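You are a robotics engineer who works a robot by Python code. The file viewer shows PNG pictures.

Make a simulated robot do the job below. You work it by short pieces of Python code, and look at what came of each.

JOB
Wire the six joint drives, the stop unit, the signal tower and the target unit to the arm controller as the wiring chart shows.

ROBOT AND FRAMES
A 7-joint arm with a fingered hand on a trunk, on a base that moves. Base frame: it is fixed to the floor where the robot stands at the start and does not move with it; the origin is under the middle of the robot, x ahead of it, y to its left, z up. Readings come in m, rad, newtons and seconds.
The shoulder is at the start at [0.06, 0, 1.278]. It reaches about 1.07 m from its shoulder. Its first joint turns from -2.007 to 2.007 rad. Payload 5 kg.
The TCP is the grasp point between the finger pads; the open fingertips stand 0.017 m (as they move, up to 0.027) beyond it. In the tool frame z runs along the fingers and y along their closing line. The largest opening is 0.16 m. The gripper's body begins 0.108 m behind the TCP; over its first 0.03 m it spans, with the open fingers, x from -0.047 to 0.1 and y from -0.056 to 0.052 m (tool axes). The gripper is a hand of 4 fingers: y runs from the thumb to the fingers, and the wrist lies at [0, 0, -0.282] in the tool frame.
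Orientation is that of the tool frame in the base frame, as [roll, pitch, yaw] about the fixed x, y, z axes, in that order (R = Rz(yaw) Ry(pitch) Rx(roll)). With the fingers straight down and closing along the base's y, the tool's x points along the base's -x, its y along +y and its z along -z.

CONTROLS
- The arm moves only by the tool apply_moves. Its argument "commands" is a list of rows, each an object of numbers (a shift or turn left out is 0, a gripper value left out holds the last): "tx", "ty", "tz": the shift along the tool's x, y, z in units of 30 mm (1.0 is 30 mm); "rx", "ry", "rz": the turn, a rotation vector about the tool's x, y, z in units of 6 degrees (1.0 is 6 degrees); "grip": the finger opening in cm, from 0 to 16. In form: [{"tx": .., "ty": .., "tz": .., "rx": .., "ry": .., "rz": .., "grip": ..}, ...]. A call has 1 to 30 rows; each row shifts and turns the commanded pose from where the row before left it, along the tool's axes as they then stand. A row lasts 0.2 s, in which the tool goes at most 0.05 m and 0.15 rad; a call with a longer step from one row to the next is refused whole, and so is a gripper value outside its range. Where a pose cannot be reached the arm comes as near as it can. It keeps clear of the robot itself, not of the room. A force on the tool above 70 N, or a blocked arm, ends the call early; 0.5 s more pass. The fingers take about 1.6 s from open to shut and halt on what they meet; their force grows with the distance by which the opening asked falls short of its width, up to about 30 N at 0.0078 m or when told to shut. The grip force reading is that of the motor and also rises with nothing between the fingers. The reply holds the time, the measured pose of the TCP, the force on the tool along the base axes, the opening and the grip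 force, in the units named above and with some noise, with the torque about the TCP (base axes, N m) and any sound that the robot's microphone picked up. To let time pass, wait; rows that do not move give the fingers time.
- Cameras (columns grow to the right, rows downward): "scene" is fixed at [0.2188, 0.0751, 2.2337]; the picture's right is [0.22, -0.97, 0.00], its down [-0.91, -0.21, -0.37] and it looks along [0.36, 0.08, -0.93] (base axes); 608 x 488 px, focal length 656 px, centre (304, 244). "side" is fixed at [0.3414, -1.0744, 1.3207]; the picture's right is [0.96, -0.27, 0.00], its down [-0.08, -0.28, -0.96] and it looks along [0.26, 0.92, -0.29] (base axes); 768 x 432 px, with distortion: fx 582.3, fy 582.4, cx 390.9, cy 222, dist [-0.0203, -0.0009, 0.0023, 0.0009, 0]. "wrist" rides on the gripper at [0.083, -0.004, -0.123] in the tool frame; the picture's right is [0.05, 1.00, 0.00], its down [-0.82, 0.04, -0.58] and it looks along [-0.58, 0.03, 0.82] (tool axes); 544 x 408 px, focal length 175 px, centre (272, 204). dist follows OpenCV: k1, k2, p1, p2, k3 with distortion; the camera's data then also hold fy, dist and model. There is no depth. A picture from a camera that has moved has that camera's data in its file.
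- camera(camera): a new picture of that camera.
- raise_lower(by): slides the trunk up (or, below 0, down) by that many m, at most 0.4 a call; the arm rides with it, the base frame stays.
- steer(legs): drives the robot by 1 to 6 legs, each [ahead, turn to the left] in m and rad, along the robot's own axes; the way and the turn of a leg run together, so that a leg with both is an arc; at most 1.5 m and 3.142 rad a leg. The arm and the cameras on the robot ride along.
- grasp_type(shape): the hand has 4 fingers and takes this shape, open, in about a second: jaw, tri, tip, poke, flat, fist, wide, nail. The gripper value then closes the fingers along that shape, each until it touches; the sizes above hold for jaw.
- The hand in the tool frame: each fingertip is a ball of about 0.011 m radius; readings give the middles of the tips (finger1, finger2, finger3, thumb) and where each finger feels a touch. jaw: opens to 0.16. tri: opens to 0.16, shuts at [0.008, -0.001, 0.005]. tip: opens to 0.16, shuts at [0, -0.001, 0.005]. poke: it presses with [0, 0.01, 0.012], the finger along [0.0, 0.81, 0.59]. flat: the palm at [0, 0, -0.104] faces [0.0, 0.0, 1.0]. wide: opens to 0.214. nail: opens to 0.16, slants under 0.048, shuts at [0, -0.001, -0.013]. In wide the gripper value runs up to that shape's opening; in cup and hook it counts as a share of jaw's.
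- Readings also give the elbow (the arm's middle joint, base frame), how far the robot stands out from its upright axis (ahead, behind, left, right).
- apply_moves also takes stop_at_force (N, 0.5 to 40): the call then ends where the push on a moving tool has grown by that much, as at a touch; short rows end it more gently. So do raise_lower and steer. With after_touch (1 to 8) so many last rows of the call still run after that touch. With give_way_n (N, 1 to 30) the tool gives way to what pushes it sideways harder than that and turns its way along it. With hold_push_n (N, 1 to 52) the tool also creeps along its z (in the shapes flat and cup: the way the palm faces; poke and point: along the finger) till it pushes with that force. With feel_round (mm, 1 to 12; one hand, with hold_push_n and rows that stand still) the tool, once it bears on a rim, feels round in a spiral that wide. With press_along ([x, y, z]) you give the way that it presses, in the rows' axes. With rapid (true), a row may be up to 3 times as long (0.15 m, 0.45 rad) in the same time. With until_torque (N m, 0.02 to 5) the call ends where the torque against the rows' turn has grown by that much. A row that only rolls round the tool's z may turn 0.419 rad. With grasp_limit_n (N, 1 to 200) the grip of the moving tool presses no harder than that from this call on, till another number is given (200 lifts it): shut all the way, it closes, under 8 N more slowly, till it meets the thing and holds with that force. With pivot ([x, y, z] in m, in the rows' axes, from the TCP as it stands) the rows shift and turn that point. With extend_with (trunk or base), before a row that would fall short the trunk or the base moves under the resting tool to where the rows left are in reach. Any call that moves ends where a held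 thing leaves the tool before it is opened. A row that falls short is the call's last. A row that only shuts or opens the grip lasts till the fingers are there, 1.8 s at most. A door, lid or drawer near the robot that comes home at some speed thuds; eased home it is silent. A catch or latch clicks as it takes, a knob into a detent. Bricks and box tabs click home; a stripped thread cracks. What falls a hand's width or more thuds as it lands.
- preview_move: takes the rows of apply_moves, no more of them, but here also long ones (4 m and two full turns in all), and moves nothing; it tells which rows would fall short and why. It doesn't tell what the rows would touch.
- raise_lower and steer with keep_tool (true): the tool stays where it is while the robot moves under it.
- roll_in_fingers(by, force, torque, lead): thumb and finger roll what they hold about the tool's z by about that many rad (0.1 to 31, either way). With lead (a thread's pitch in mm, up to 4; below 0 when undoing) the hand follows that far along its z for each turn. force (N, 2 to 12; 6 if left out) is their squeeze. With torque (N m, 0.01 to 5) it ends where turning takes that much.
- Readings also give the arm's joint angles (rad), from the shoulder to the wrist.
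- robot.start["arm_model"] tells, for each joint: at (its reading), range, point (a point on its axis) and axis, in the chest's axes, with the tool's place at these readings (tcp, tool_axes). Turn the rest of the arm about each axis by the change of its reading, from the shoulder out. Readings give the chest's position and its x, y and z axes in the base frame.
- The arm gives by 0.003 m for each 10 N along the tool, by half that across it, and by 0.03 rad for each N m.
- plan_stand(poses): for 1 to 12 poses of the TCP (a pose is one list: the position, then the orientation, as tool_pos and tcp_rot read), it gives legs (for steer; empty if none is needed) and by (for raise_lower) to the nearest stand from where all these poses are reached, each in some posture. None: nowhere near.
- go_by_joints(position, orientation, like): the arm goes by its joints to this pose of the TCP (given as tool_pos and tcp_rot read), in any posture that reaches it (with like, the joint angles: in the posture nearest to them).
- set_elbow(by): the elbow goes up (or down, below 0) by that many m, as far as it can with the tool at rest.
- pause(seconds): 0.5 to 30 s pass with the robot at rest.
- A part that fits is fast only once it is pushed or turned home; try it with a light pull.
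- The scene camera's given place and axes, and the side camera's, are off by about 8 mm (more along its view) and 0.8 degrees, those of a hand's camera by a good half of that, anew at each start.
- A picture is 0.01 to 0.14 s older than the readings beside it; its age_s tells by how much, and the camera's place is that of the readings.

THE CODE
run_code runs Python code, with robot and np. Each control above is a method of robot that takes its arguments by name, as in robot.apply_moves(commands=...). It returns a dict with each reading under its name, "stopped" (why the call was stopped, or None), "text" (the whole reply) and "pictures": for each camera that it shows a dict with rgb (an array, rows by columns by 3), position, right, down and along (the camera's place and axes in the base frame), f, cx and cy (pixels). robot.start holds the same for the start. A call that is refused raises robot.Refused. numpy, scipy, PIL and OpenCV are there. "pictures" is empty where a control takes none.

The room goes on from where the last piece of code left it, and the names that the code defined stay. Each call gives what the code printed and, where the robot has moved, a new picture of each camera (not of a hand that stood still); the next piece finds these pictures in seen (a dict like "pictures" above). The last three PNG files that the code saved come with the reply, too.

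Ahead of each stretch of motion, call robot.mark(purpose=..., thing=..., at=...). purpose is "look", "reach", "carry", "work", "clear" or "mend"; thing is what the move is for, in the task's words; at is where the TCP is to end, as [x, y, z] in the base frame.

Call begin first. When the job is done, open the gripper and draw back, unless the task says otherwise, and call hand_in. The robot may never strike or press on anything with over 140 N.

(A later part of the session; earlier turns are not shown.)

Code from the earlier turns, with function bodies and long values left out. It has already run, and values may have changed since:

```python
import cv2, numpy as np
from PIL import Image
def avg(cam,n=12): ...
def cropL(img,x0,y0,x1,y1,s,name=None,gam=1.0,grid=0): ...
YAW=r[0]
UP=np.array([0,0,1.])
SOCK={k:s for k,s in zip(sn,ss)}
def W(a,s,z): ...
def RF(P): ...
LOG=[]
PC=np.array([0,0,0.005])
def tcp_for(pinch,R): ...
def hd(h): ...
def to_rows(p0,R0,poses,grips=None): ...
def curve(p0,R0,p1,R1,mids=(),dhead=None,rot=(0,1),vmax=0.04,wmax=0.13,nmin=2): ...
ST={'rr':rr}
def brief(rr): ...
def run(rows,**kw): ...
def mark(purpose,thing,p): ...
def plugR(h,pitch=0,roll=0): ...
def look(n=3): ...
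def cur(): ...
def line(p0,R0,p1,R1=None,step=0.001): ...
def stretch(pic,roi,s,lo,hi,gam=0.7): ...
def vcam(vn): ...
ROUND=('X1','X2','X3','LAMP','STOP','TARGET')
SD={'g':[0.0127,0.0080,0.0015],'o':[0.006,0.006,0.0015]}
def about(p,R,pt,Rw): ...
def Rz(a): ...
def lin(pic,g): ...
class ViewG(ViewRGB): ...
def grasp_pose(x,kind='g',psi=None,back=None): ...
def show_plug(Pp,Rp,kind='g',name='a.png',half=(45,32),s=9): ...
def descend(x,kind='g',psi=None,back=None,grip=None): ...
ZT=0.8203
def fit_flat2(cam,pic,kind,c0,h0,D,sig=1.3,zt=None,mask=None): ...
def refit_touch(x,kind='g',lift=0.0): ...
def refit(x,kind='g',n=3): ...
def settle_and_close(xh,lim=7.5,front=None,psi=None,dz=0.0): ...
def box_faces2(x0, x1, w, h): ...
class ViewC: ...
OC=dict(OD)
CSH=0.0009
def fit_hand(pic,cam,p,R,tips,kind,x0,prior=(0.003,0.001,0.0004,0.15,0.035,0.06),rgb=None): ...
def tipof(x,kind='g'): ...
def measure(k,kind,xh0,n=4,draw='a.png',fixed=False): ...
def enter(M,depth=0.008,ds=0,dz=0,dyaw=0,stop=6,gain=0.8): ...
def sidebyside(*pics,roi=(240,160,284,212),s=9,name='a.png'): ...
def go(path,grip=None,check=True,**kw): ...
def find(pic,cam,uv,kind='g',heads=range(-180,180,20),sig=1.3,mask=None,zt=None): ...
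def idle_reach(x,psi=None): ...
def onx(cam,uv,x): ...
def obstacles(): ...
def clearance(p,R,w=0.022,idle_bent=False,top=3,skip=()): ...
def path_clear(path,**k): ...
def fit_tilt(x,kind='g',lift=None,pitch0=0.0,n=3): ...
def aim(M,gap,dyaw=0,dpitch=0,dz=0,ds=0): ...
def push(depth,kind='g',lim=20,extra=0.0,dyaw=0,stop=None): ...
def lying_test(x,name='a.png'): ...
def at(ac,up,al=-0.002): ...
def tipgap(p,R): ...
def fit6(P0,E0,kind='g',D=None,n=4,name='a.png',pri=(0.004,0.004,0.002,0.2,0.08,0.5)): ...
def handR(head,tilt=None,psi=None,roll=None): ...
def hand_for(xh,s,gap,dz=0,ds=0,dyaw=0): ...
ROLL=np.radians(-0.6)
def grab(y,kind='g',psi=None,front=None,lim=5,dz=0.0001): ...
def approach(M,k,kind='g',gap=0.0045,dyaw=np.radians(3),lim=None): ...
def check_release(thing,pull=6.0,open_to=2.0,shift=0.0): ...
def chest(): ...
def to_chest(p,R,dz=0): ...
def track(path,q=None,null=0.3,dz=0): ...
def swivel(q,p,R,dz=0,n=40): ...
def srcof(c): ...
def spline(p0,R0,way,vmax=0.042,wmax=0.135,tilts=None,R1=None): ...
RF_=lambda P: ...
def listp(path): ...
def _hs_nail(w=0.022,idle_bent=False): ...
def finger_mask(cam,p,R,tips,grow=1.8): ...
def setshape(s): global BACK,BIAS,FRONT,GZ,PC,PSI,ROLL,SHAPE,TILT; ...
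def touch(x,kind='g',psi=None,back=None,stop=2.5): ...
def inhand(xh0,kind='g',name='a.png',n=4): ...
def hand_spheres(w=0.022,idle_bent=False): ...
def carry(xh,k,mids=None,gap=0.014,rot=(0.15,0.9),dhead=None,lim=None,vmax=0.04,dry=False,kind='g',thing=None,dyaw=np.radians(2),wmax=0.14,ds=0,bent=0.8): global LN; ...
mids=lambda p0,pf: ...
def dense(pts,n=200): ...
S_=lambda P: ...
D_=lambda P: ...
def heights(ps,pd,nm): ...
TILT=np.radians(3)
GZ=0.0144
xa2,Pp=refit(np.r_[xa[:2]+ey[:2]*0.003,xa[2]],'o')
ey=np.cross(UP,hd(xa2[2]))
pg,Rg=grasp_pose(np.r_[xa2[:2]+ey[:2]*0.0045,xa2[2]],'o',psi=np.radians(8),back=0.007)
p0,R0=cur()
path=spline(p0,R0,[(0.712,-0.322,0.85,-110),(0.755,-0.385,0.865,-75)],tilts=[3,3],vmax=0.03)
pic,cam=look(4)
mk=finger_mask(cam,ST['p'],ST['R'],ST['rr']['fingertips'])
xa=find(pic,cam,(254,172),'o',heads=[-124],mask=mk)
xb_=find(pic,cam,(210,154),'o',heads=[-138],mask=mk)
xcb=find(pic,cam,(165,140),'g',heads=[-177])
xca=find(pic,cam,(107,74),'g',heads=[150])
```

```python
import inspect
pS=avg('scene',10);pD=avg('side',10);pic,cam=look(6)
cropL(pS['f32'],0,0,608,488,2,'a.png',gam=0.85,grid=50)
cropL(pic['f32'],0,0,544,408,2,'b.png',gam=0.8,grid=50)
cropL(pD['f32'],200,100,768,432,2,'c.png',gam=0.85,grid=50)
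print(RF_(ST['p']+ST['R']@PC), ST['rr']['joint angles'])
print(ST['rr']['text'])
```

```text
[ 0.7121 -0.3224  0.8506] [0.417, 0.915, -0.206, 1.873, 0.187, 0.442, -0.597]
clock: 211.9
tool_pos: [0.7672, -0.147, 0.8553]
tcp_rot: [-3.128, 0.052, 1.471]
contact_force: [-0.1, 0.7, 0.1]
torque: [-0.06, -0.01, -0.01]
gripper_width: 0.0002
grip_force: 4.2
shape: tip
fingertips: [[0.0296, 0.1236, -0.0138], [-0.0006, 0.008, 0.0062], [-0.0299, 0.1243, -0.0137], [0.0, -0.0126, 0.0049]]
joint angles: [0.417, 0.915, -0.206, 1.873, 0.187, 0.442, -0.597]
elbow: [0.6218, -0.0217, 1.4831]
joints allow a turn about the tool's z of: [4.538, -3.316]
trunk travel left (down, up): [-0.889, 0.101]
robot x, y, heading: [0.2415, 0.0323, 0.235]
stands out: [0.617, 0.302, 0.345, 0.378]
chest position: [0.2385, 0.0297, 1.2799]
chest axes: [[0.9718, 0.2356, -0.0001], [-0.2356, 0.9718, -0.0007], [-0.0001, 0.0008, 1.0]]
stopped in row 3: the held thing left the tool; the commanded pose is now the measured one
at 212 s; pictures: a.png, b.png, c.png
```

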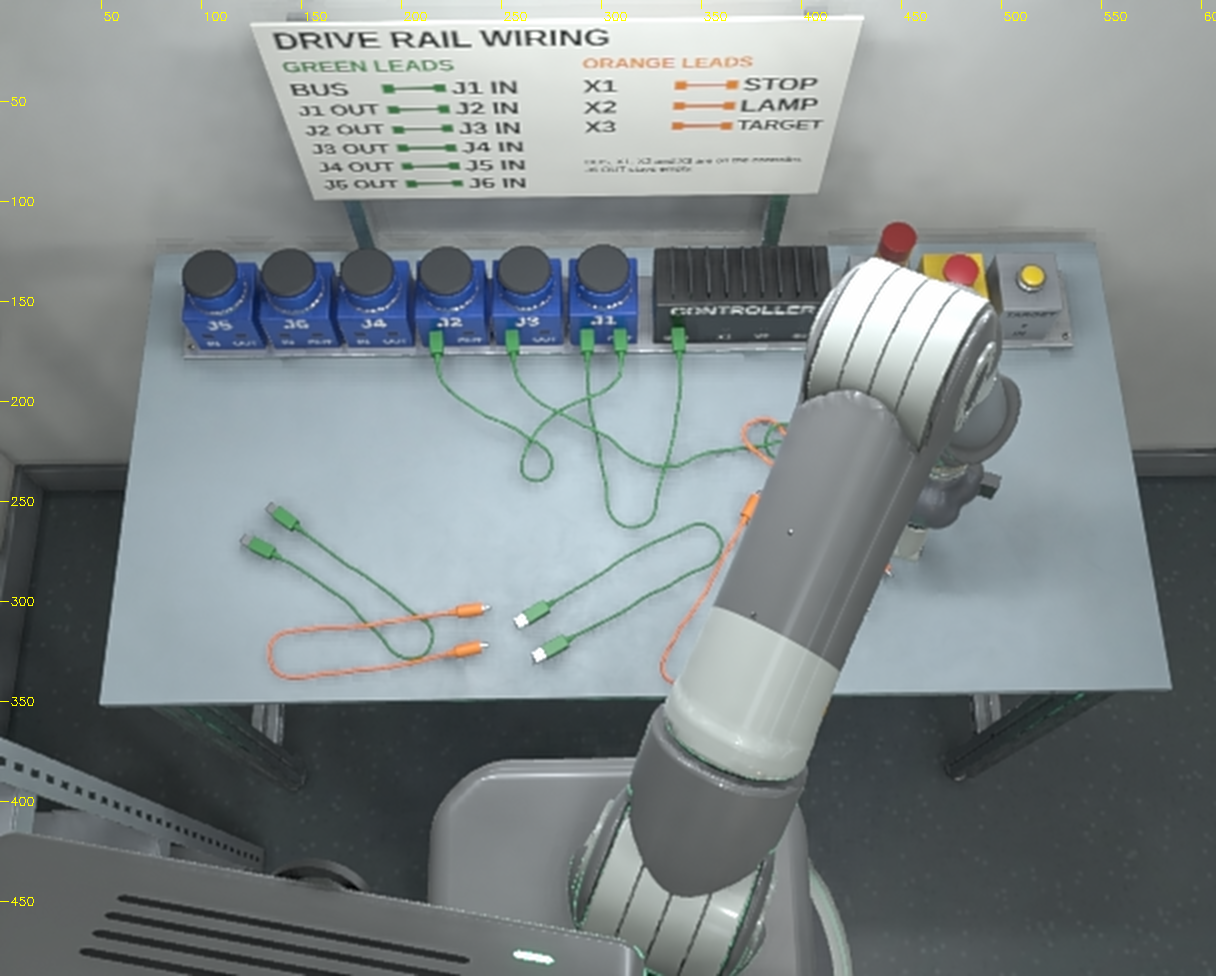

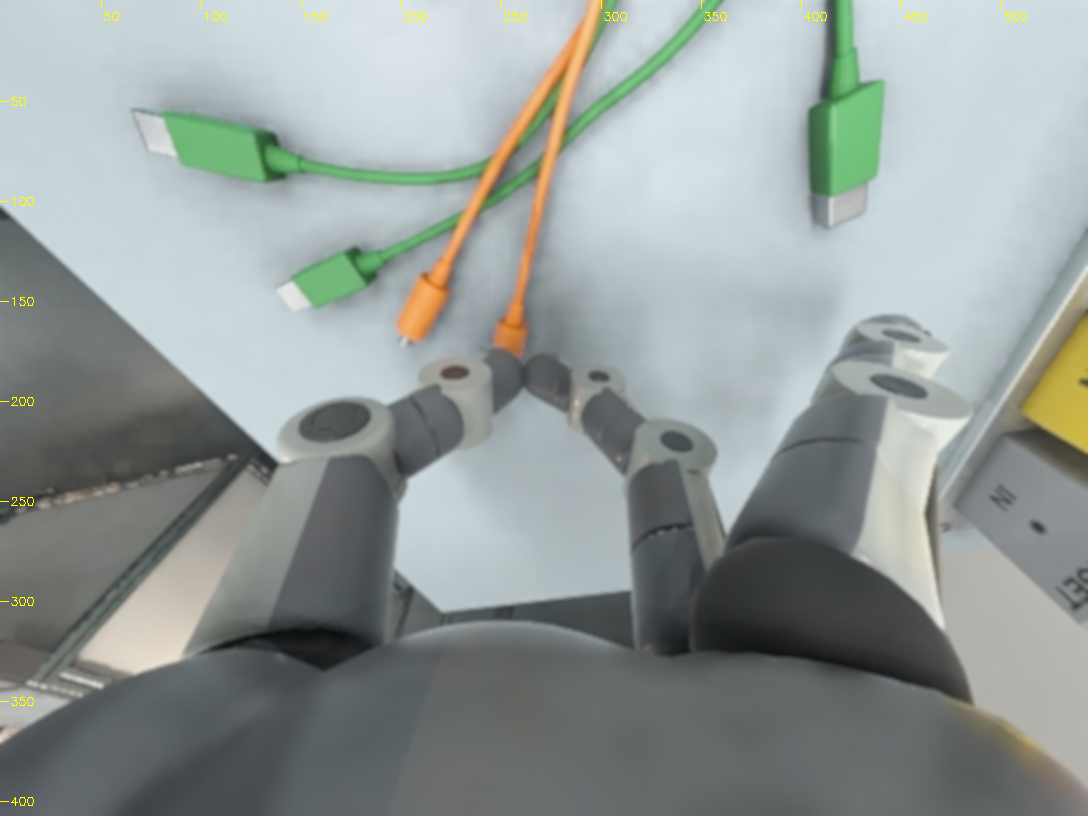

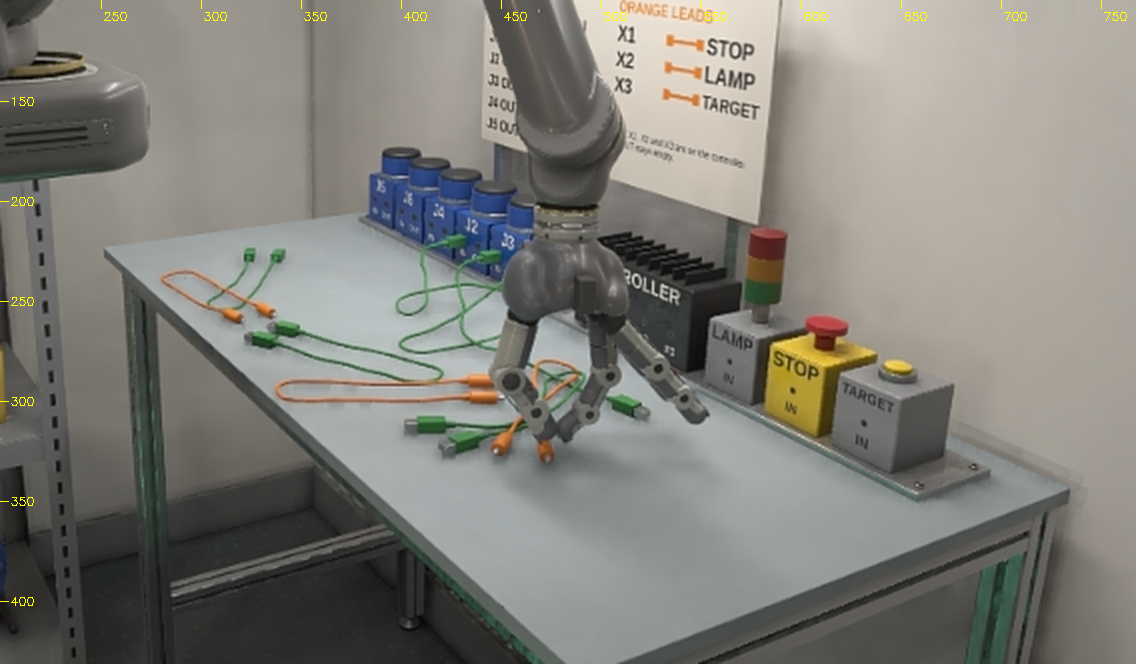

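```python
print(RF(np.r_[xa[:2],ZT]),np.degrees(xa[2]-YAW),np.degrees(TILT),GZ,np.degrees(ROLL))
pg,Rg=grasp_pose(xa,'o',np.radians(8),0.0)
p0,R0=cur()
mark('mend','orange lead',pg)
path=curve(p0,R0,pg+UP*0.008,Rg,mids=[np.r_[pg[:2],p0[2]]],vmax=0.008)
run(to_rows(p0,R0,path,[2.3]*len(path)),grasp_limit_n=200)
xa,Pp=refit(xa[:3],'o');show_plug(Pp,plugR(xa[2]),'o',half=(70,50),s=6)
```

```text
[ 0.7023 -0.3188  0.8203] -120.42388060133321 3.0000000000000004 0.0144 -0.6
t 213.2 pinch(a,s,z) [ 0.7015 -0.3199  0.8425] head -112.4 tilt 2.9 roll -0.7 F(a,s,z) [-0.2 -1.1 -0.4] T [-0.01  0.02  0.01] w 0.0226 gf 0.0 q [0.421, 0.923, -0.206, 1.894, 0.22, 0.412, -0.562] stopped: None
    fingertips: [[0.0298, 0.1214, -0.0125], [0.0, 0.0224, 0.0064], [-0.0302, 0.1247, -0.0148], [0.0006, -0.024, 0.004]]
    joints allow a turn about the tool's z of: [4.538, -3.491]
plug [ 0.7013 -0.3187] head -120.9 err 1.22 front rel pinch [ 12.7  -2.7 -16. ]
at 213 s; pictures: scene, wrist, side, a.png
```

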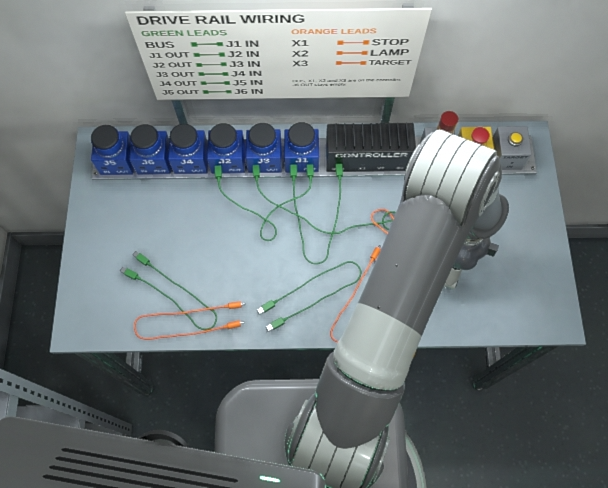

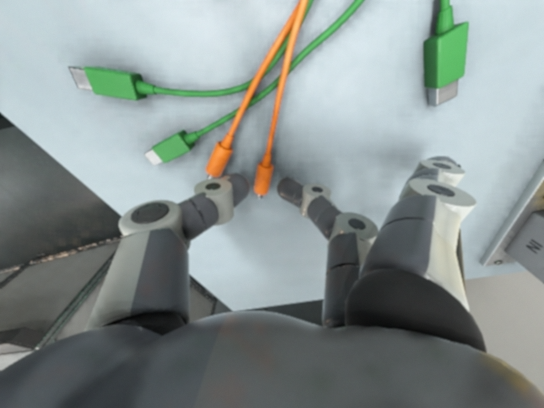

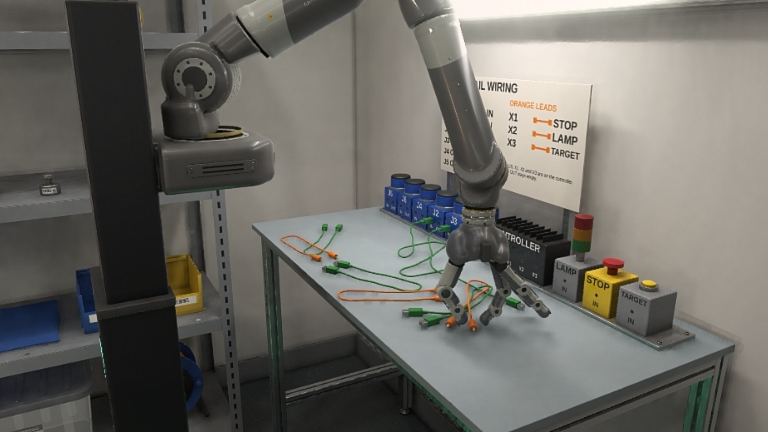

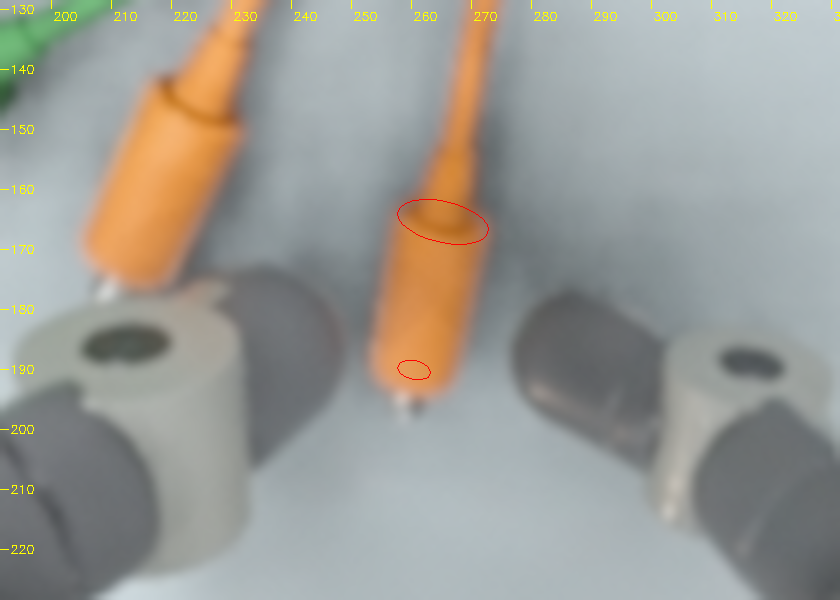

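```python
def slide_path(p0,R0,piv,ang,n,dr=0.0,lift=0.0,extra=0.0):
    P=W(piv[0],piv[1],ZT);out=[]
    w=np.array([min(1,(i+1)/2.5,(n-i)/2.5) for i in range(n)]);U=np.cumsum(w)/w.sum()
    for u in U:
        p,R=about(p0,R0,P,Rz(np.radians(ang)*u));o=p+R@PC;d=o-P;d[2]=0;d/=np.linalg.norm(d)
        p,R=about(p,R,o,Rz(np.radians(extra)*u))
        out.append((p+d*dr*u+UP*lift*u,R))
    return out
pg,Rg=grasp_pose(xa,'o',np.radians(8),0.0);pg=pg+UP*0.0007
p0,R0=cur()
rr=run(to_rows(p0,R0,curve(p0,R0,pg,Rg,vmax=0.004))+[dict(grip=0.0)],grasp_limit_n=2.5)
p0,R0=cur()
path=slide_path(p0,R0,(0.755,-0.222),41,8,dr=-0.002,extra=-5);listp(path)
mark('mend','orange lead',path[-1][0])
rr=go(path)
```

```text
t 215.5 pinch(a,s,z) [ 0.7007 -0.3183  0.8351] head -112.9 tilt 2.9 roll -0.3 F(a,s,z) [0.2 0.5 1. ] T [0. 0. 0.] w 0.0079 gf 2.6 q [0.433, 0.937, -0.194, 1.895, 0.234, 0.386, -0.56] stopped: None
    fingertips: [[0.0298, 0.119, -0.0097], [0.0, 0.0142, 0.0062], [-0.0285, 0.1203, -0.0103], [-0.0004, -0.017, 0.004]]
    touch: [-, [0.001, 0.0065, 0.0098], -, [0.0005, -0.0088, 0.0106]]
    joints allow a turn about the tool's z of: [4.538, -3.491]
[[   0.706   -0.321    0.835 -110.729]
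 [   0.715   -0.325    0.835 -106.229]
 [   0.727   -0.329    0.835 -100.604]
 [   0.739   -0.331    0.835  -94.979]
 [   0.751   -0.332    0.835  -89.354]
 [   0.763   -0.331    0.835  -83.729]
 [   0.773   -0.33     0.835  -79.229]
 [   0.778   -0.329    0.835  -76.979]]
t 217.6 pinch(a,s,z) [ 0.7763 -0.3268  0.8357] head -76.8 tilt 2.7 roll -0.7 F(a,s,z) [-1.1 -0.   2.5] T [-0.   -0.02  0.01] w 0.0075 gf 2.2 q [0.471, 1.0, -0.089, 1.682, -0.054, 0.508, -0.944] stopped: None
    fingertips: [[0.03, 0.1129, -0.0048], [-0.001, 0.0132, 0.0055], [-0.0293, 0.1129, -0.0044], [-0.0004, -0.017, 0.004]]
    touch: [-, [0.0005, 0.0042, 0.0097], -, [-0.0007, -0.0083, 0.0103]]
    joints allow a turn about the tool's z of: [5.061, -2.793]
at 218 s; pictures: scene, wrist, side
```

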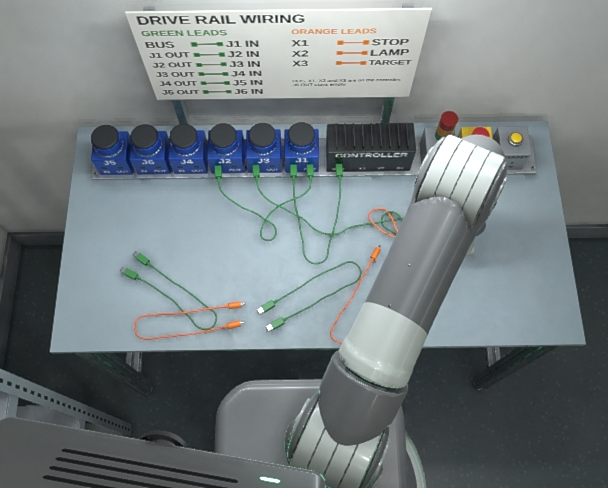

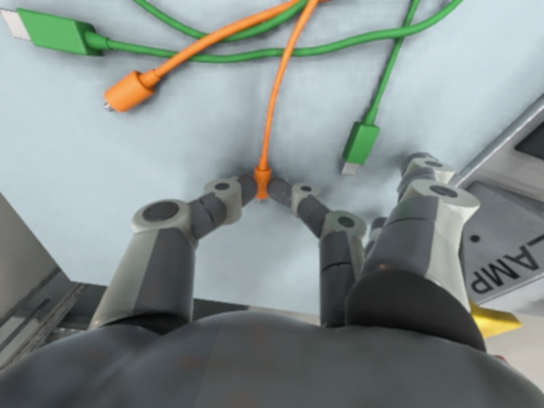

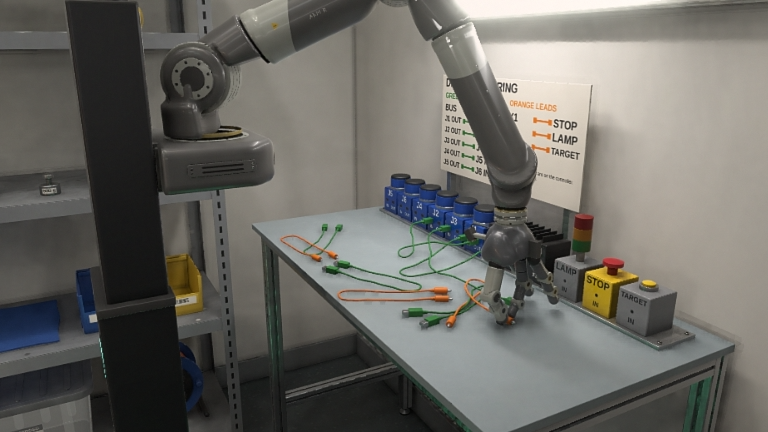

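```python
p0,R0=cur()
xa=np.r_[(p0+R0@PC)[:2],YAW+np.radians(-82)]
pg,Rg=grasp_pose(xb_,'o',np.radians(28),-0.005)
mark('mend','orange lead',pg)
run([dict(grip=2.0)],grasp_limit_n=200)
p0,R0=cur()
path=curve(p0,R0,pg+UP*0.022,Rg,mids=[p0+UP*0.045,pg+UP*0.045],vmax=0.025,rot=(0.15,1))
listp(path)
rr=go(path)
pic,cam=look(4);cropL(pic['f32'],0,0,544,300,2,'a.png',gam=0.8,grid=50)
xb_,Pp=refit(xb_[:3],'o')
```

```text
t 219.0 pinch(a,s,z) [ 0.7774 -0.327   0.8344] head -76.9 tilt 2.7 roll -0.6 F(a,s,z) [-0.2 -0.1  0.1] T [-0.01  0.01 -0.03] w 0.0206 gf 0.0 q [0.471, 1.002, -0.087, 1.681, -0.052, 0.504, -0.942] stopped: None
    mean force: [-0.74, -0.56, 0.9]
    fingertips: [[0.0301, 0.1238, -0.0143], [0.0003, 0.0204, 0.006], [-0.03, 0.1236, -0.0141], [-0.0011, -0.0228, 0.0037]]
    joints allow a turn about the tool's z of: [5.061, -2.793]
[[   0.776   -0.327    0.845  -76.906]
 [   0.765   -0.323    0.858  -79.656]
 [   0.745   -0.316    0.868  -86.275]
 [   0.723   -0.309    0.872  -92.257]
 [   0.7     -0.302    0.872  -98.366]
 [   0.68    -0.295    0.867 -105.272]
 [   0.67    -0.292    0.861 -110.887]
 [   0.669   -0.292    0.857 -113.694]]
t 221.1 pinch(a,s,z) [ 0.6677 -0.2928  0.8535] head -113.6 tilt 2.7 roll -0.5 F(a,s,z) [-0.   0.3 -0.3] T [ 0.02 -0.03  0.02] w 0.0206 gf 0.0 q [0.431, 0.845, -0.18, 2.044, 0.239, 0.318, -0.525] stopped: None
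    fingertips: [[0.0301, 0.1238, -0.0143], [0.0003, 0.0204, 0.006], [-0.0296, 0.125, -0.0153], [-0.0011, -0.0228, 0.0037]]
    joints allow a turn about the tool's z of: [4.538, -3.665]
plug [ 0.6739 -0.2866] head -139.5 err 1.70 front rel pinch [  3.9  -2.6 -27.6]
at 221 s; pictures: scene, wrist, side, a.png
```

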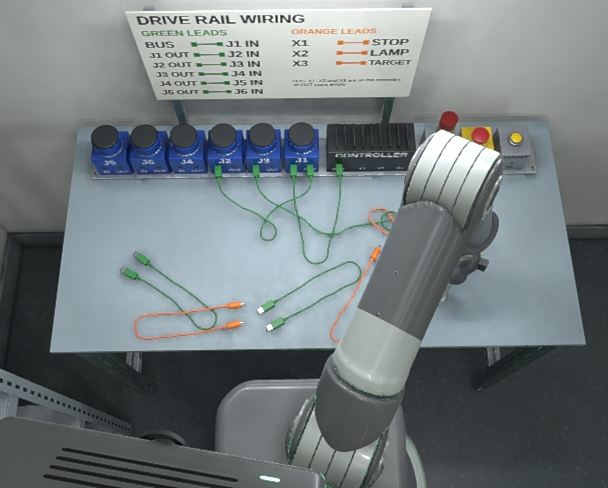

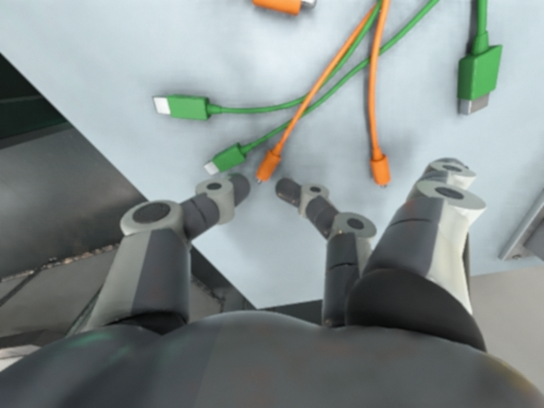

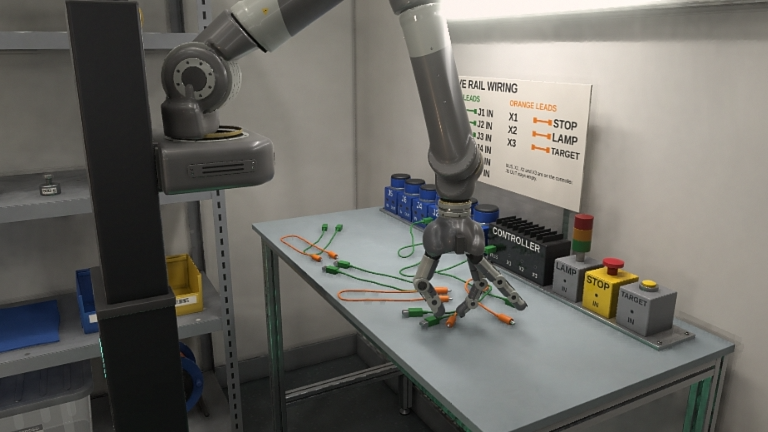

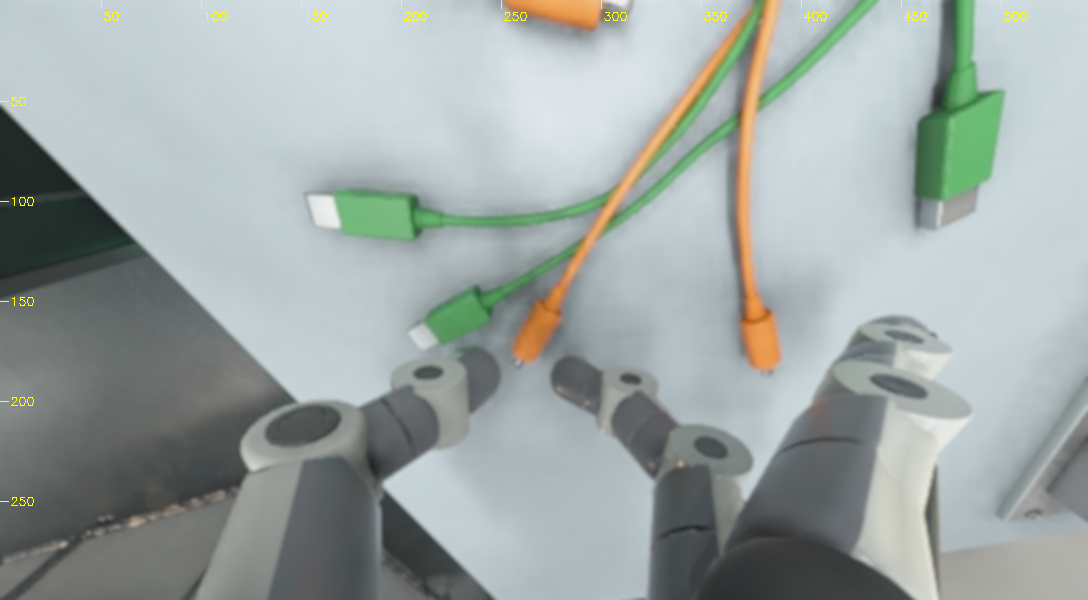

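```python
xa,_=refit(xa[:3],'o');xcb,_=refit(xcb[:3],'g');xca,_=refit(xca[:3],'g')
pg,Rg=grasp_pose(xb_,'o',np.radians(25),-0.004);pg=pg+UP*0.0007
p0,R0=cur()
rr=run(to_rows(p0,R0,curve(p0,R0,pg,Rg,vmax=0.006)),stop_at_force=4)
pic,cam=look(3);cropL(pic['f32'],170,100,370,240,5,'a.png',gam=0.8,grid=50)
```

```text
plug [ 0.774  -0.3277] head -81.6 err 1.67 front rel pinch [  0.5 118.7 -26.3]
plug [ 0.6434 -0.2662] head -173.1 err 0.91 front rel pinch [ -7.7 -44.4 -28.5]
plug [ 0.6345 -0.2185] head 154.7 err 1.58 front rel pinch [-55.1 -73.7 -28.9]
t 222.4 pinch(a,s,z) [ 0.672  -0.2882  0.8363] head -114.5 tilt 3.2 roll -0.3 F(a,s,z) [0.4 0.4 0.1] T [-0.01  0.02  0.05] w 0.0203 gf 0.0 q [0.417, 0.892, -0.176, 2.023, 0.262, 0.286, -0.496] stopped: None
    fingertips: [[0.0301, 0.1238, -0.0143], [0.0003, 0.0204, 0.006], [-0.0296, 0.125, -0.0153], [-0.0011, -0.0228, 0.0037]]
    joints allow a turn about the tool's z of: [4.538, -3.665]
at 222 s; pictures: scene, wrist, side, a.png
```

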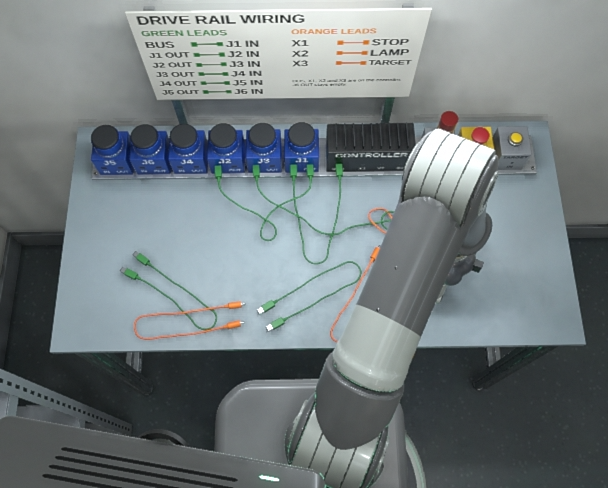

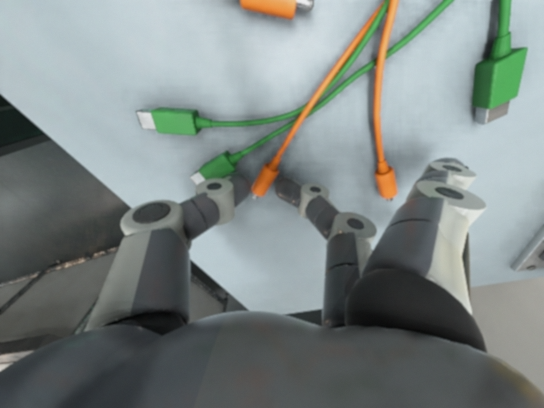

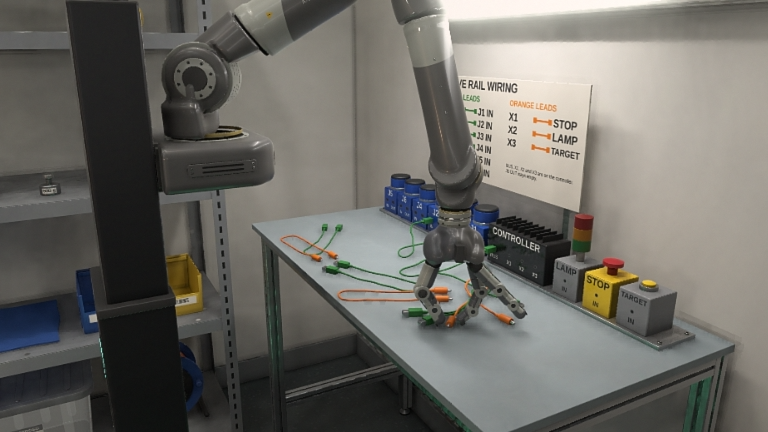

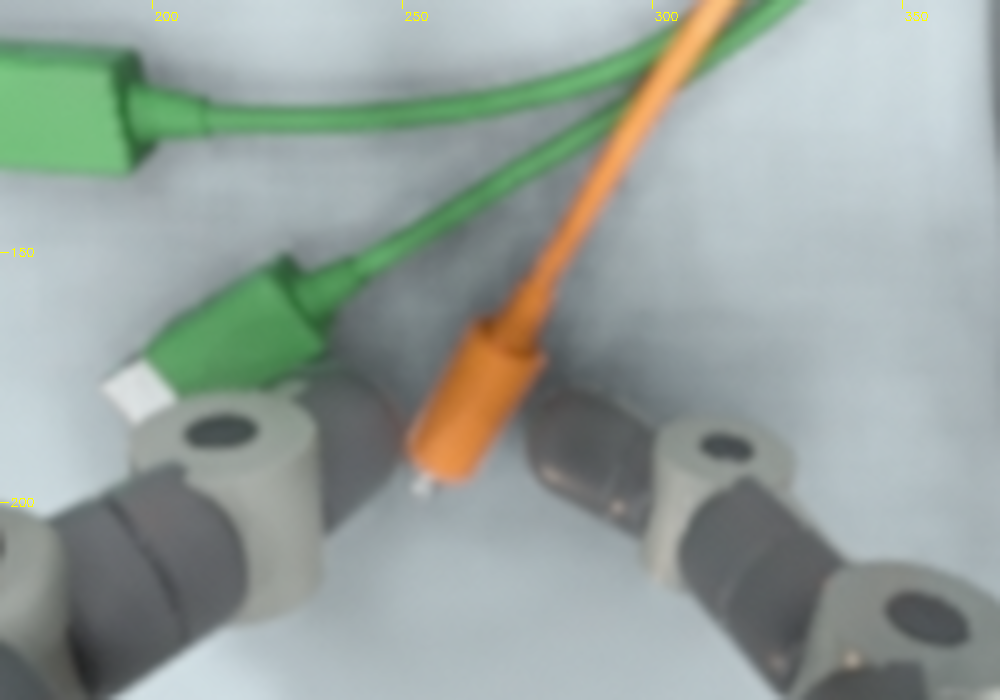

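```python
p0,R0=cur()
rr=run(to_rows(p0,R0,[(p0-UP*0.0006,R0)])+[dict(grip=0.0)],grasp_limit_n=2.5)
p0,R0=cur()
path=slide_path(p0,R0,(0.755,-0.222),23,6,dr=0.0,extra=-18);listp(path)
mark('mend','orange lead',path[-1][0])
rr=go(path)
p0,R0=cur()
xb_=np.r_[(p0+R0@PC)[:2]-0.004*hd(YAW+np.radians(-120))[:2],YAW+np.radians(-120)]
run([dict(grip=2.0)],grasp_limit_n=200)
xb_,Pp=refit(xb_,'o')
```

```text
t 223.7 pinch(a,s,z) [ 0.6716 -0.289   0.8348] head -114.5 tilt 3.2 roll -0.3 F(a,s,z) [0.5 0.2 0.1] T [ 0.01 -0.02  0.01] w 0.0097 gf 2.6 q [0.419, 0.895, -0.175, 2.023, 0.264, 0.284, -0.496] stopped: None
    fingertips: [[0.03, 0.1208, -0.0112], [0.0004, 0.014, 0.0061], [-0.0302, 0.1179, -0.0092], [-0.0001, -0.0172, 0.0034]]
    touch: [-, [0.0035, 0.0058, 0.0097], -, [-0.0017, -0.0071, 0.0097]]
    joints allow a turn about the tool's z of: [4.538, -3.665]
[[   0.675   -0.292    0.836 -114.213]
 [   0.68    -0.298    0.836 -113.304]
 [   0.687   -0.304    0.836 -112.167]
 [   0.695   -0.31     0.836 -111.031]
 [   0.702   -0.314    0.836 -110.122]
 [   0.705   -0.316    0.836 -109.667]]
t 225.3 pinch(a,s,z) [ 0.7045 -0.3157  0.835 ] head -109.5 tilt 3.1 roll -0.7 F(a,s,z) [-1.2  0.9  2.6] T [ 0.01  0.04 -0.04] w 0.0081 gf 2.5 q [0.429, 0.935, -0.183, 1.892, 0.183, 0.389, -0.564] stopped: None
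    fingertips: [[0.0301, 0.1126, -0.0055], [0.0, 0.0132, 0.0061], [-0.0304, 0.1129, -0.0068], [-0.0001, -0.0172, 0.0034]]
    touch: [-, [0.0, 0.0052, 0.011], -, [-0.0013, -0.0084, 0.0097]]
    joints allow a turn about the tool's z of: [4.538, -3.491]
t 226.6 pinch(a,s,z) [ 0.7046 -0.3156  0.8338] head -109.5 tilt 3.1 roll -0.5 F(a,s,z) [ 0.3 -0.2 -0.1] T [-0.01  0.01 -0.01] w 0.0201 gf 0.0 q [0.431, 0.935, -0.182, 1.892, 0.187, 0.384, -0.562] stopped: None
    mean force: [-0.74, 0.25, 1.49]
    fingertips: [[0.0306, 0.1177, -0.0096], [-0.0001, 0.0203, 0.0061], [-0.03, 0.1187, -0.0102], [0.0001, -0.0222, 0.0042]]
    joints allow a turn about the tool's z of: [4.538, -3.491]
plug [ 0.7026 -0.3091] head -115.2 err 1.28 front rel pinch [ 7.9 -5.6 -7.5]
at 227 s; pictures: scene, wrist, side
```

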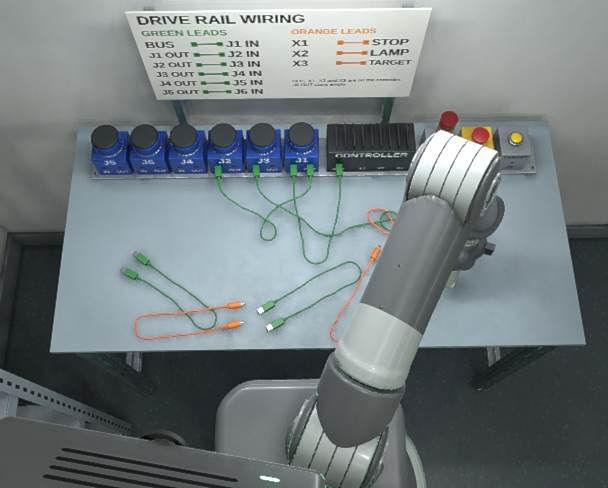

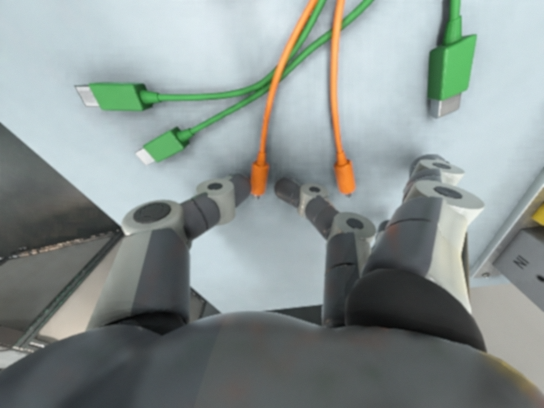

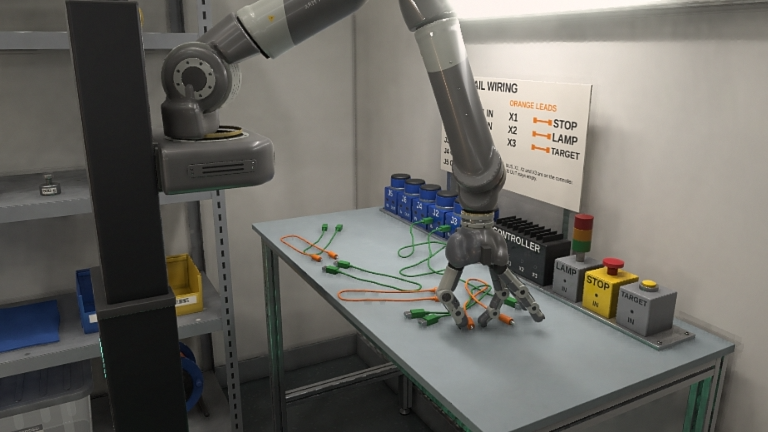

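```python
p0,R0=cur()
setshape('nail');GZ=0.0117
pg,Rg=grasp_pose(xa,'o')
SHAPE='tip';PC=np.array([0,0,0.005])
mark('reach','orange lead to TARGET',pg)
path=curve(p0,R0,pg+UP*0.05,Rg,mids=[p0+UP*0.045],vmax=0.025,rot=(0.2,1))
rr=go(path)
rr=robot.grasp_type(shape='nail');ST['rr']=rr;setshape('nail');GZ=0.0117;brief(rr)
pic,cam=look(4);cropL(pic['f32'],0,0,544,300,2,'a.png',gam=0.8,grid=50)
xa,_=refit(xa[:3],'o');xb_,_=refit(xb_[:3],'o')
```

```text
t 228.6 pinch(a,s,z) [ 0.7745 -0.3193  0.8642] head -69.3 tilt 4.9 roll 0.9 F(a,s,z) [ 0.   0.6 -0.4] T [ 0.02 -0.05  0.01] w 0.0211 gf 0.1 q [0.492, 0.906, -0.051, 1.787, -0.11, 0.429, -0.986] stopped: None
    fingertips: [[0.0298, 0.1252, -0.0156], [-0.0004, 0.0206, 0.0061], [-0.0301, 0.123, -0.0134], [0.0001, -0.0222, 0.0042]]
    joints allow a turn about the tool's z of: [5.236, -2.618]
t 229.5 pinch(a,s,z) [ 0.7728 -0.3183  0.8824] head -69.4 tilt 4.9 roll 1.1 F(a,s,z) [-0.7  0.1 -0.5] T [-0.01  0.02  0.01] w 0.1595 gf 0.1 q [0.494, 0.906, -0.049, 1.789, -0.108, 0.428, -0.984] stopped: None
    fingertips: [[0.0298, 0.1252, -0.0156], [-0.0001, 0.0885, 0.0071], [-0.0301, 0.123, -0.0134], [-0.0001, -0.088, 0.0061]]
plug [ 0.774  -0.3274] head -82.8 err 0.98 front rel pinch [ 22.6  -5.6 -56.1]
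plug [ 0.7015 -0.3081] head -114.4 err 1.17 front rel pinch [-24.5 -73.2 -55. ]
at 229 s; pictures: scene, wrist, side, a.png
```

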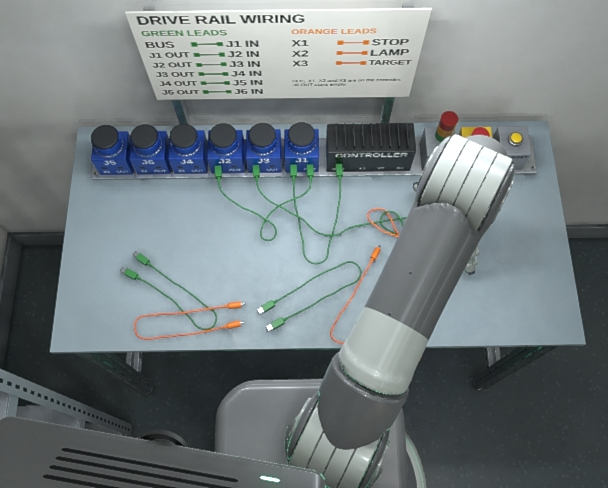

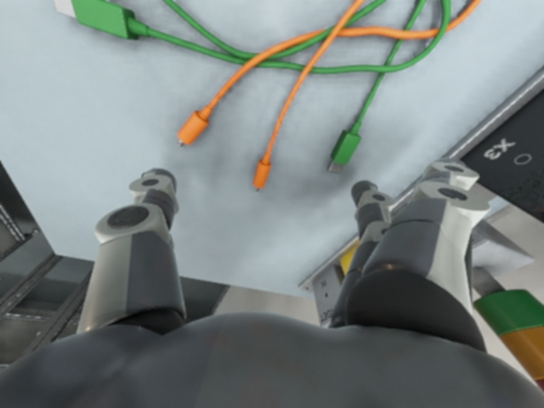

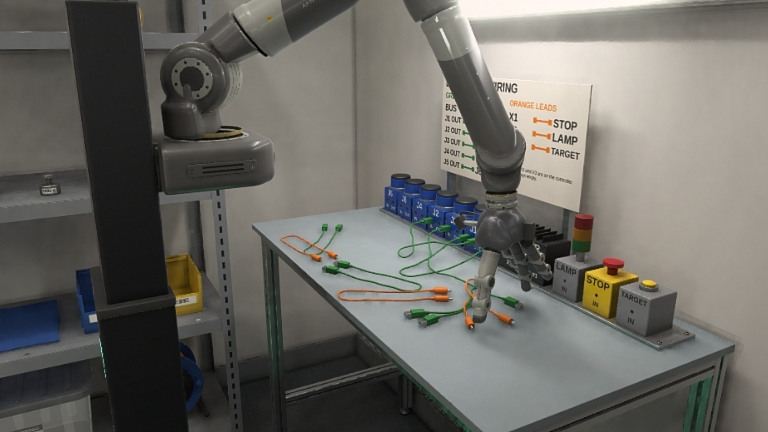

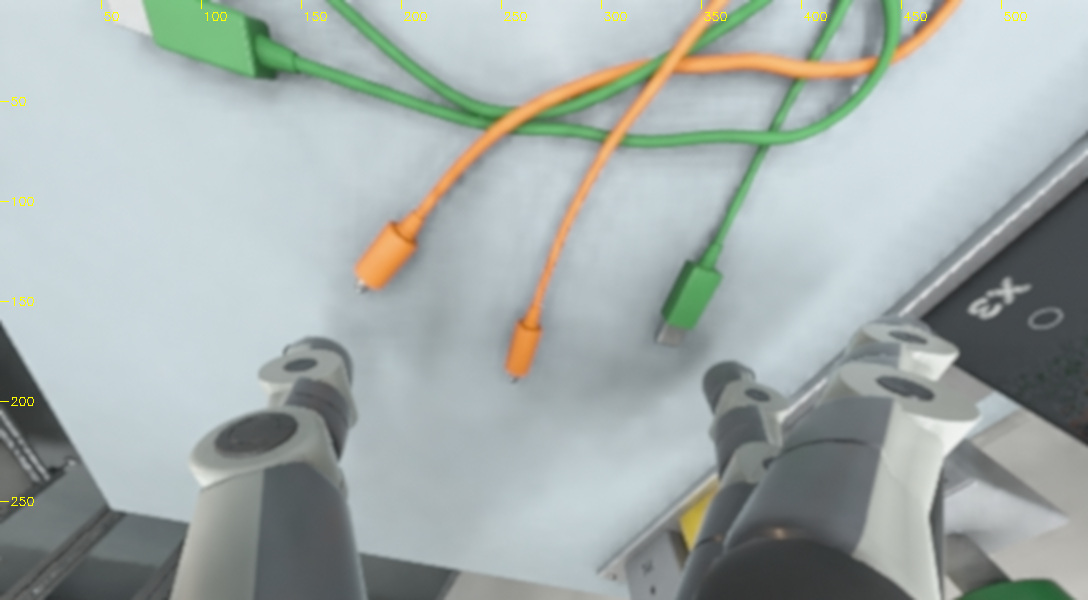

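```python
FRONT=0.0228;BACK=FRONT-0.0135;PSI=np.radians(13)
pg,Rg=grasp_pose(xa,'o');p0,R0=cur()
mark('reach','orange lead to TARGET',pg)
ps=line(p0,R0,pg+UP*0.028,Rg,step=0.0035)
ps+=curve(*ps[-1],pg+UP*0.005,Rg,vmax=0.008)
rr=run(to_rows(p0,R0,ps,[2.3]*len(ps)))
xa,Pp=refit(xa[:3],'o');show_plug(Pp,plugR(xa[2]),'o',half=(70,50),s=6)
for rows,kw,r_ in LOG:
    if r_.get('shape')=='nail' and 'touch' in r_['text']: print(r_['clock'],r_['gripper_width'],r_['grip_force'],[l for l in r_['text'].split('\n') if l.startswith(('touch','fingertips'))])
```

```text
t 232.4 pinch(a,s,z) [ 0.7718 -0.3197  0.8353] head -69.9 tilt 5.3 roll 0.9 F(a,s,z) [ 0.2 -0.1  0.5] T [-0.    0.03 -0.03] w 0.0237 gf 0.0 q [0.483, 1.011, -0.056, 1.742, -0.093, 0.358, -0.946] stopped: None
    fingertips: [[0.0292, 0.1218, -0.0133], [-0.0009, 0.0195, -0.0129], [-0.03, 0.1209, -0.0116], [-0.0003, -0.0275, -0.0145]]
    joints allow a turn about the tool's z of: [5.061, -2.793]
plug [ 0.7739 -0.3275] head -84.5 err 1.17 front rel pinch [20.5 -5.6 -9.1]
180.4 0.0248 0.0 ['fingertips: [[0.0298, 0.1255, -0.0152], [-0.0007, 0.0232, -0.0123], [-0.0302, 0.1248, -0.0152], [0.0, -0.025, -0.0145]]', 'touch: [-, -, -, [0.0064, -0.0184, -0.0024]]']
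182.1 0.0119 4.7 ['fingertips: [[0.0301, 0.1195, -0.0103], [0.0006, 0.0155, -0.012], [-0.0299, 0.112, -0.0047], [0.0003, -0.0192, -0.0138]]', 'touch: [[0.0315, 0.1183, 0.0002], [0.001, 0.0067, -0.0116], [-0.0308, 0.1119, 0.0048], [-0.002, -0.0091, -0.014]]']
185.8 0.0119 4.9 ['fingertips: [[0.0293, 0.1075, -0.0007], [0.0006, 0.0155, -0.012], [-0.0296, 0.1077, -0.0017], [0.0003, -0.0192, -0.0138]]', 'touch: [-, [0.0007, 0.0074, -0.0122], -, [-0.0019, -0.0084, -0.014]]']
186.6 0.0118 4.1 ['fingertips: [[0.0293, 0.1075, -0.0007], [0.0006, 0.0155, -0.012], [-0.0296, 0.1077, -0.0017], [0.0003, -0.0192, -0.0138]]', 'touch: [-, [0.001, 0.0064, -0.0114], -, [-0.0009, -0.009, -0.0148]]']
189.3 0.0117 4.5 ['fingertips: [[0.0293, 0.1075, -0.0007], [-0.0002, 0.0154, -0.0126], [-0.0296, 0.1077, -0.0017], [0.0003, -0.0192, -0.0138]]', 'touch: [-, [0.0007, 0.006, -0.0133], -, [-0.0015, -0.0089, -0.0134]]']
190.8 0.0087 11.0 ['fingertips: [[0.0304, 0.0973, 0.0032], [0.0006, 0.0128, -0.0124], [-0.0297, 0.1019, 0.0009], [0.0003, -0.0192, -0.0138]]', 'touch: [-, [0.0023, 0.0058, -0.0109], [-0.0285, 0.0904, -0.0084], [-0.003, -0.0095, -0.0092]]']
194.3 0.0099 22.3 ['fingertips: [[0.0304, 0.1066, -0.0015], [-0.0001, 0.0136, -0.0127], [-0.0304, 0.1074, -0.0018], [0.0, -0.018, -0.0151]]', 'touch: [-, [0.001, 0.0067, -0.0125], [-0.029, 0.0922, -0.0103], [-0.0024, -0.0082, -0.0135]]']
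196.7 0.0087 21.4 ['fingertips: [[0.0299, 0.0952, 0.0045], [-0.0003, 0.0135, -0.0125], [-0.0297, 0.1039, 0.0007], [-0.0003, -0.0186, -0.0142]]', 'touch: [-, [0.0009, 0.0059, -0.0119], [-0.0292, 0.0908, -0.0106], [-0.0032, -0.0091, -0.0097]]']
197.6 0.0075 22.1 ['fingertips: [[0.0299, 0.0952, 0.0045], [-0.0009, 0.0125, -0.0116], [-0.0294, 0.1036, 0.0012], [0.0001, -0.019, -0.0142]]', 'touch: [-, [0.0008, 0.0056, -0.0127], [-0.0292, 0.0901, -0.0103], [-0.0015, -0.0083, -0.0104]]']
at 232 s; pictures: scene, wrist, side, a.png
```

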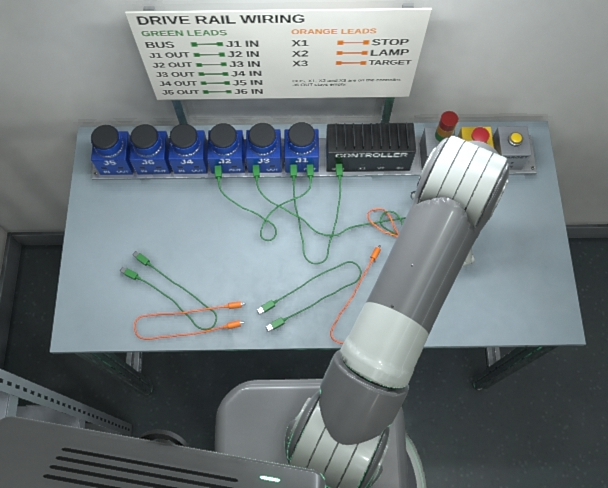

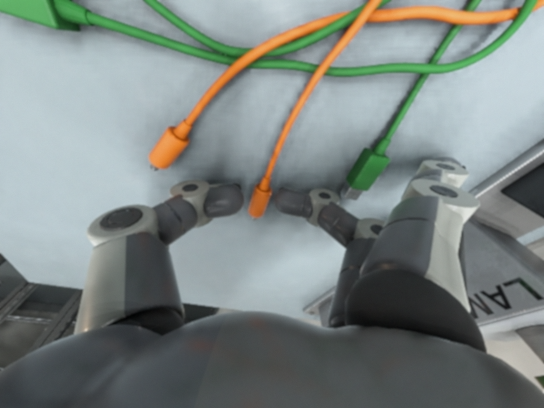

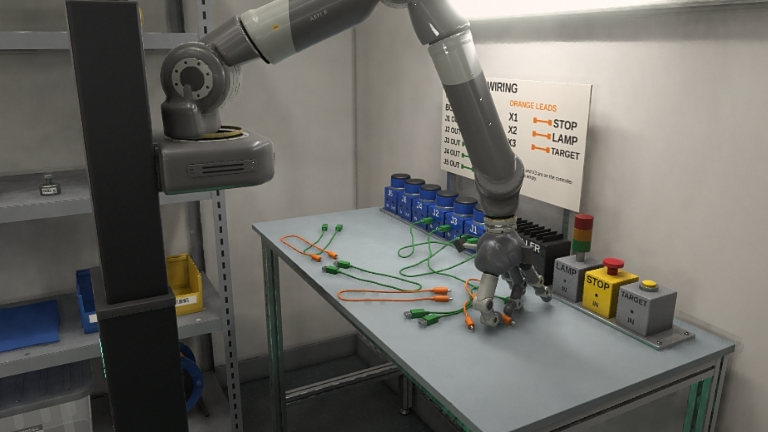

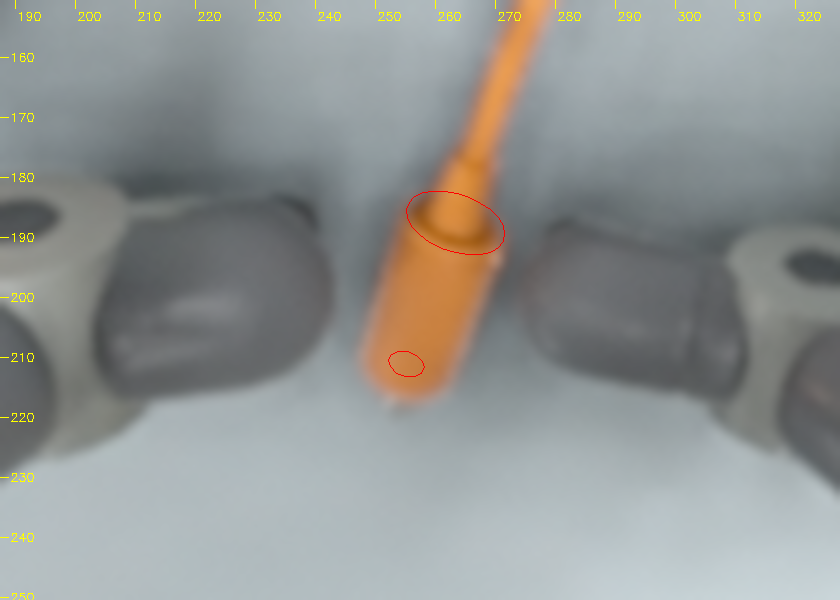

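```python
TILT=np.radians(2.5);ROLL=np.radians(0.6);GZ=0.0114
rr=touch(xa,'o',PSI,BACK,stop=3.0)
y,xh=fit_tilt(xa,'o',lift=0,n=8)
ref_o=dict(pic=ST['pic'],cam=ST['cam'],p=ST['p'],R=ST['R'],y=y)
xa,Pp=refit(xa[:3],'o',n=8);show_plug(Pp,plugR(xa[2]),'o',half=(40,35),s=10)
print(OC,CSH,SD,ROUND)
```

```text
t 234.3 pinch(a,s,z) [ 0.7727 -0.3185  0.8321] head -71.1 tilt 2.6 roll 0.7 F(a,s,z) [0.3 0.8 1.5] T [-0.02  0.    0.01] w 0.0234 gf 0.0 q [0.513, 1.028, -0.035, 1.705, -0.075, 0.422, -0.995] stopped: stopped in row 7: the force on the tool changed by as much as was asked; the commanded pose now lies on the row's line, as far along as the tool got
    fingertips: [[0.0299, 0.1255, -0.015], [0.0002, 0.0219, -0.0123], [-0.0301, 0.1246, -0.0149], [-0.0001, -0.0239, -0.0142]]
    touch: [-, -, -, [0.0021, -0.0233, -0.0009]]
    joints allow a turn about the tool's z of: [5.061, -2.618]
    stopped in row 7: the force on the tool changed by as much as was asked; the commanded pose now lies on the row's line, as far along as the tool got
plug [ 0.7736 -0.3257  0.8211] head -83.1 pitch -2.5 roll 0.0 | rel. hand yaw -12.1 along 21.4 across -0.7 up -4.6 err 3.29
plug [ 0.7742 -0.3276] head -83.5 err 1.13 front rel pinch [22.8 -5.4 -5.3]
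{'L': 0.027, 'w': 0.0136, 'h': 0.0136, 'ln': 0.01, 'wn': 0.0055, 'rs': 0.0035, 'ls': 0.01, 'rc': 0.0022} 0.0009 {'g': [0.0123, 0.00815, 0.0014], 'o': [0.0059, 0.0059, 0.00125]} ('X1', 'X2', 'X3', 'LAMP', 'STOP', 'TARGET')
at 234 s; pictures: scene, wrist, side, a.png
```

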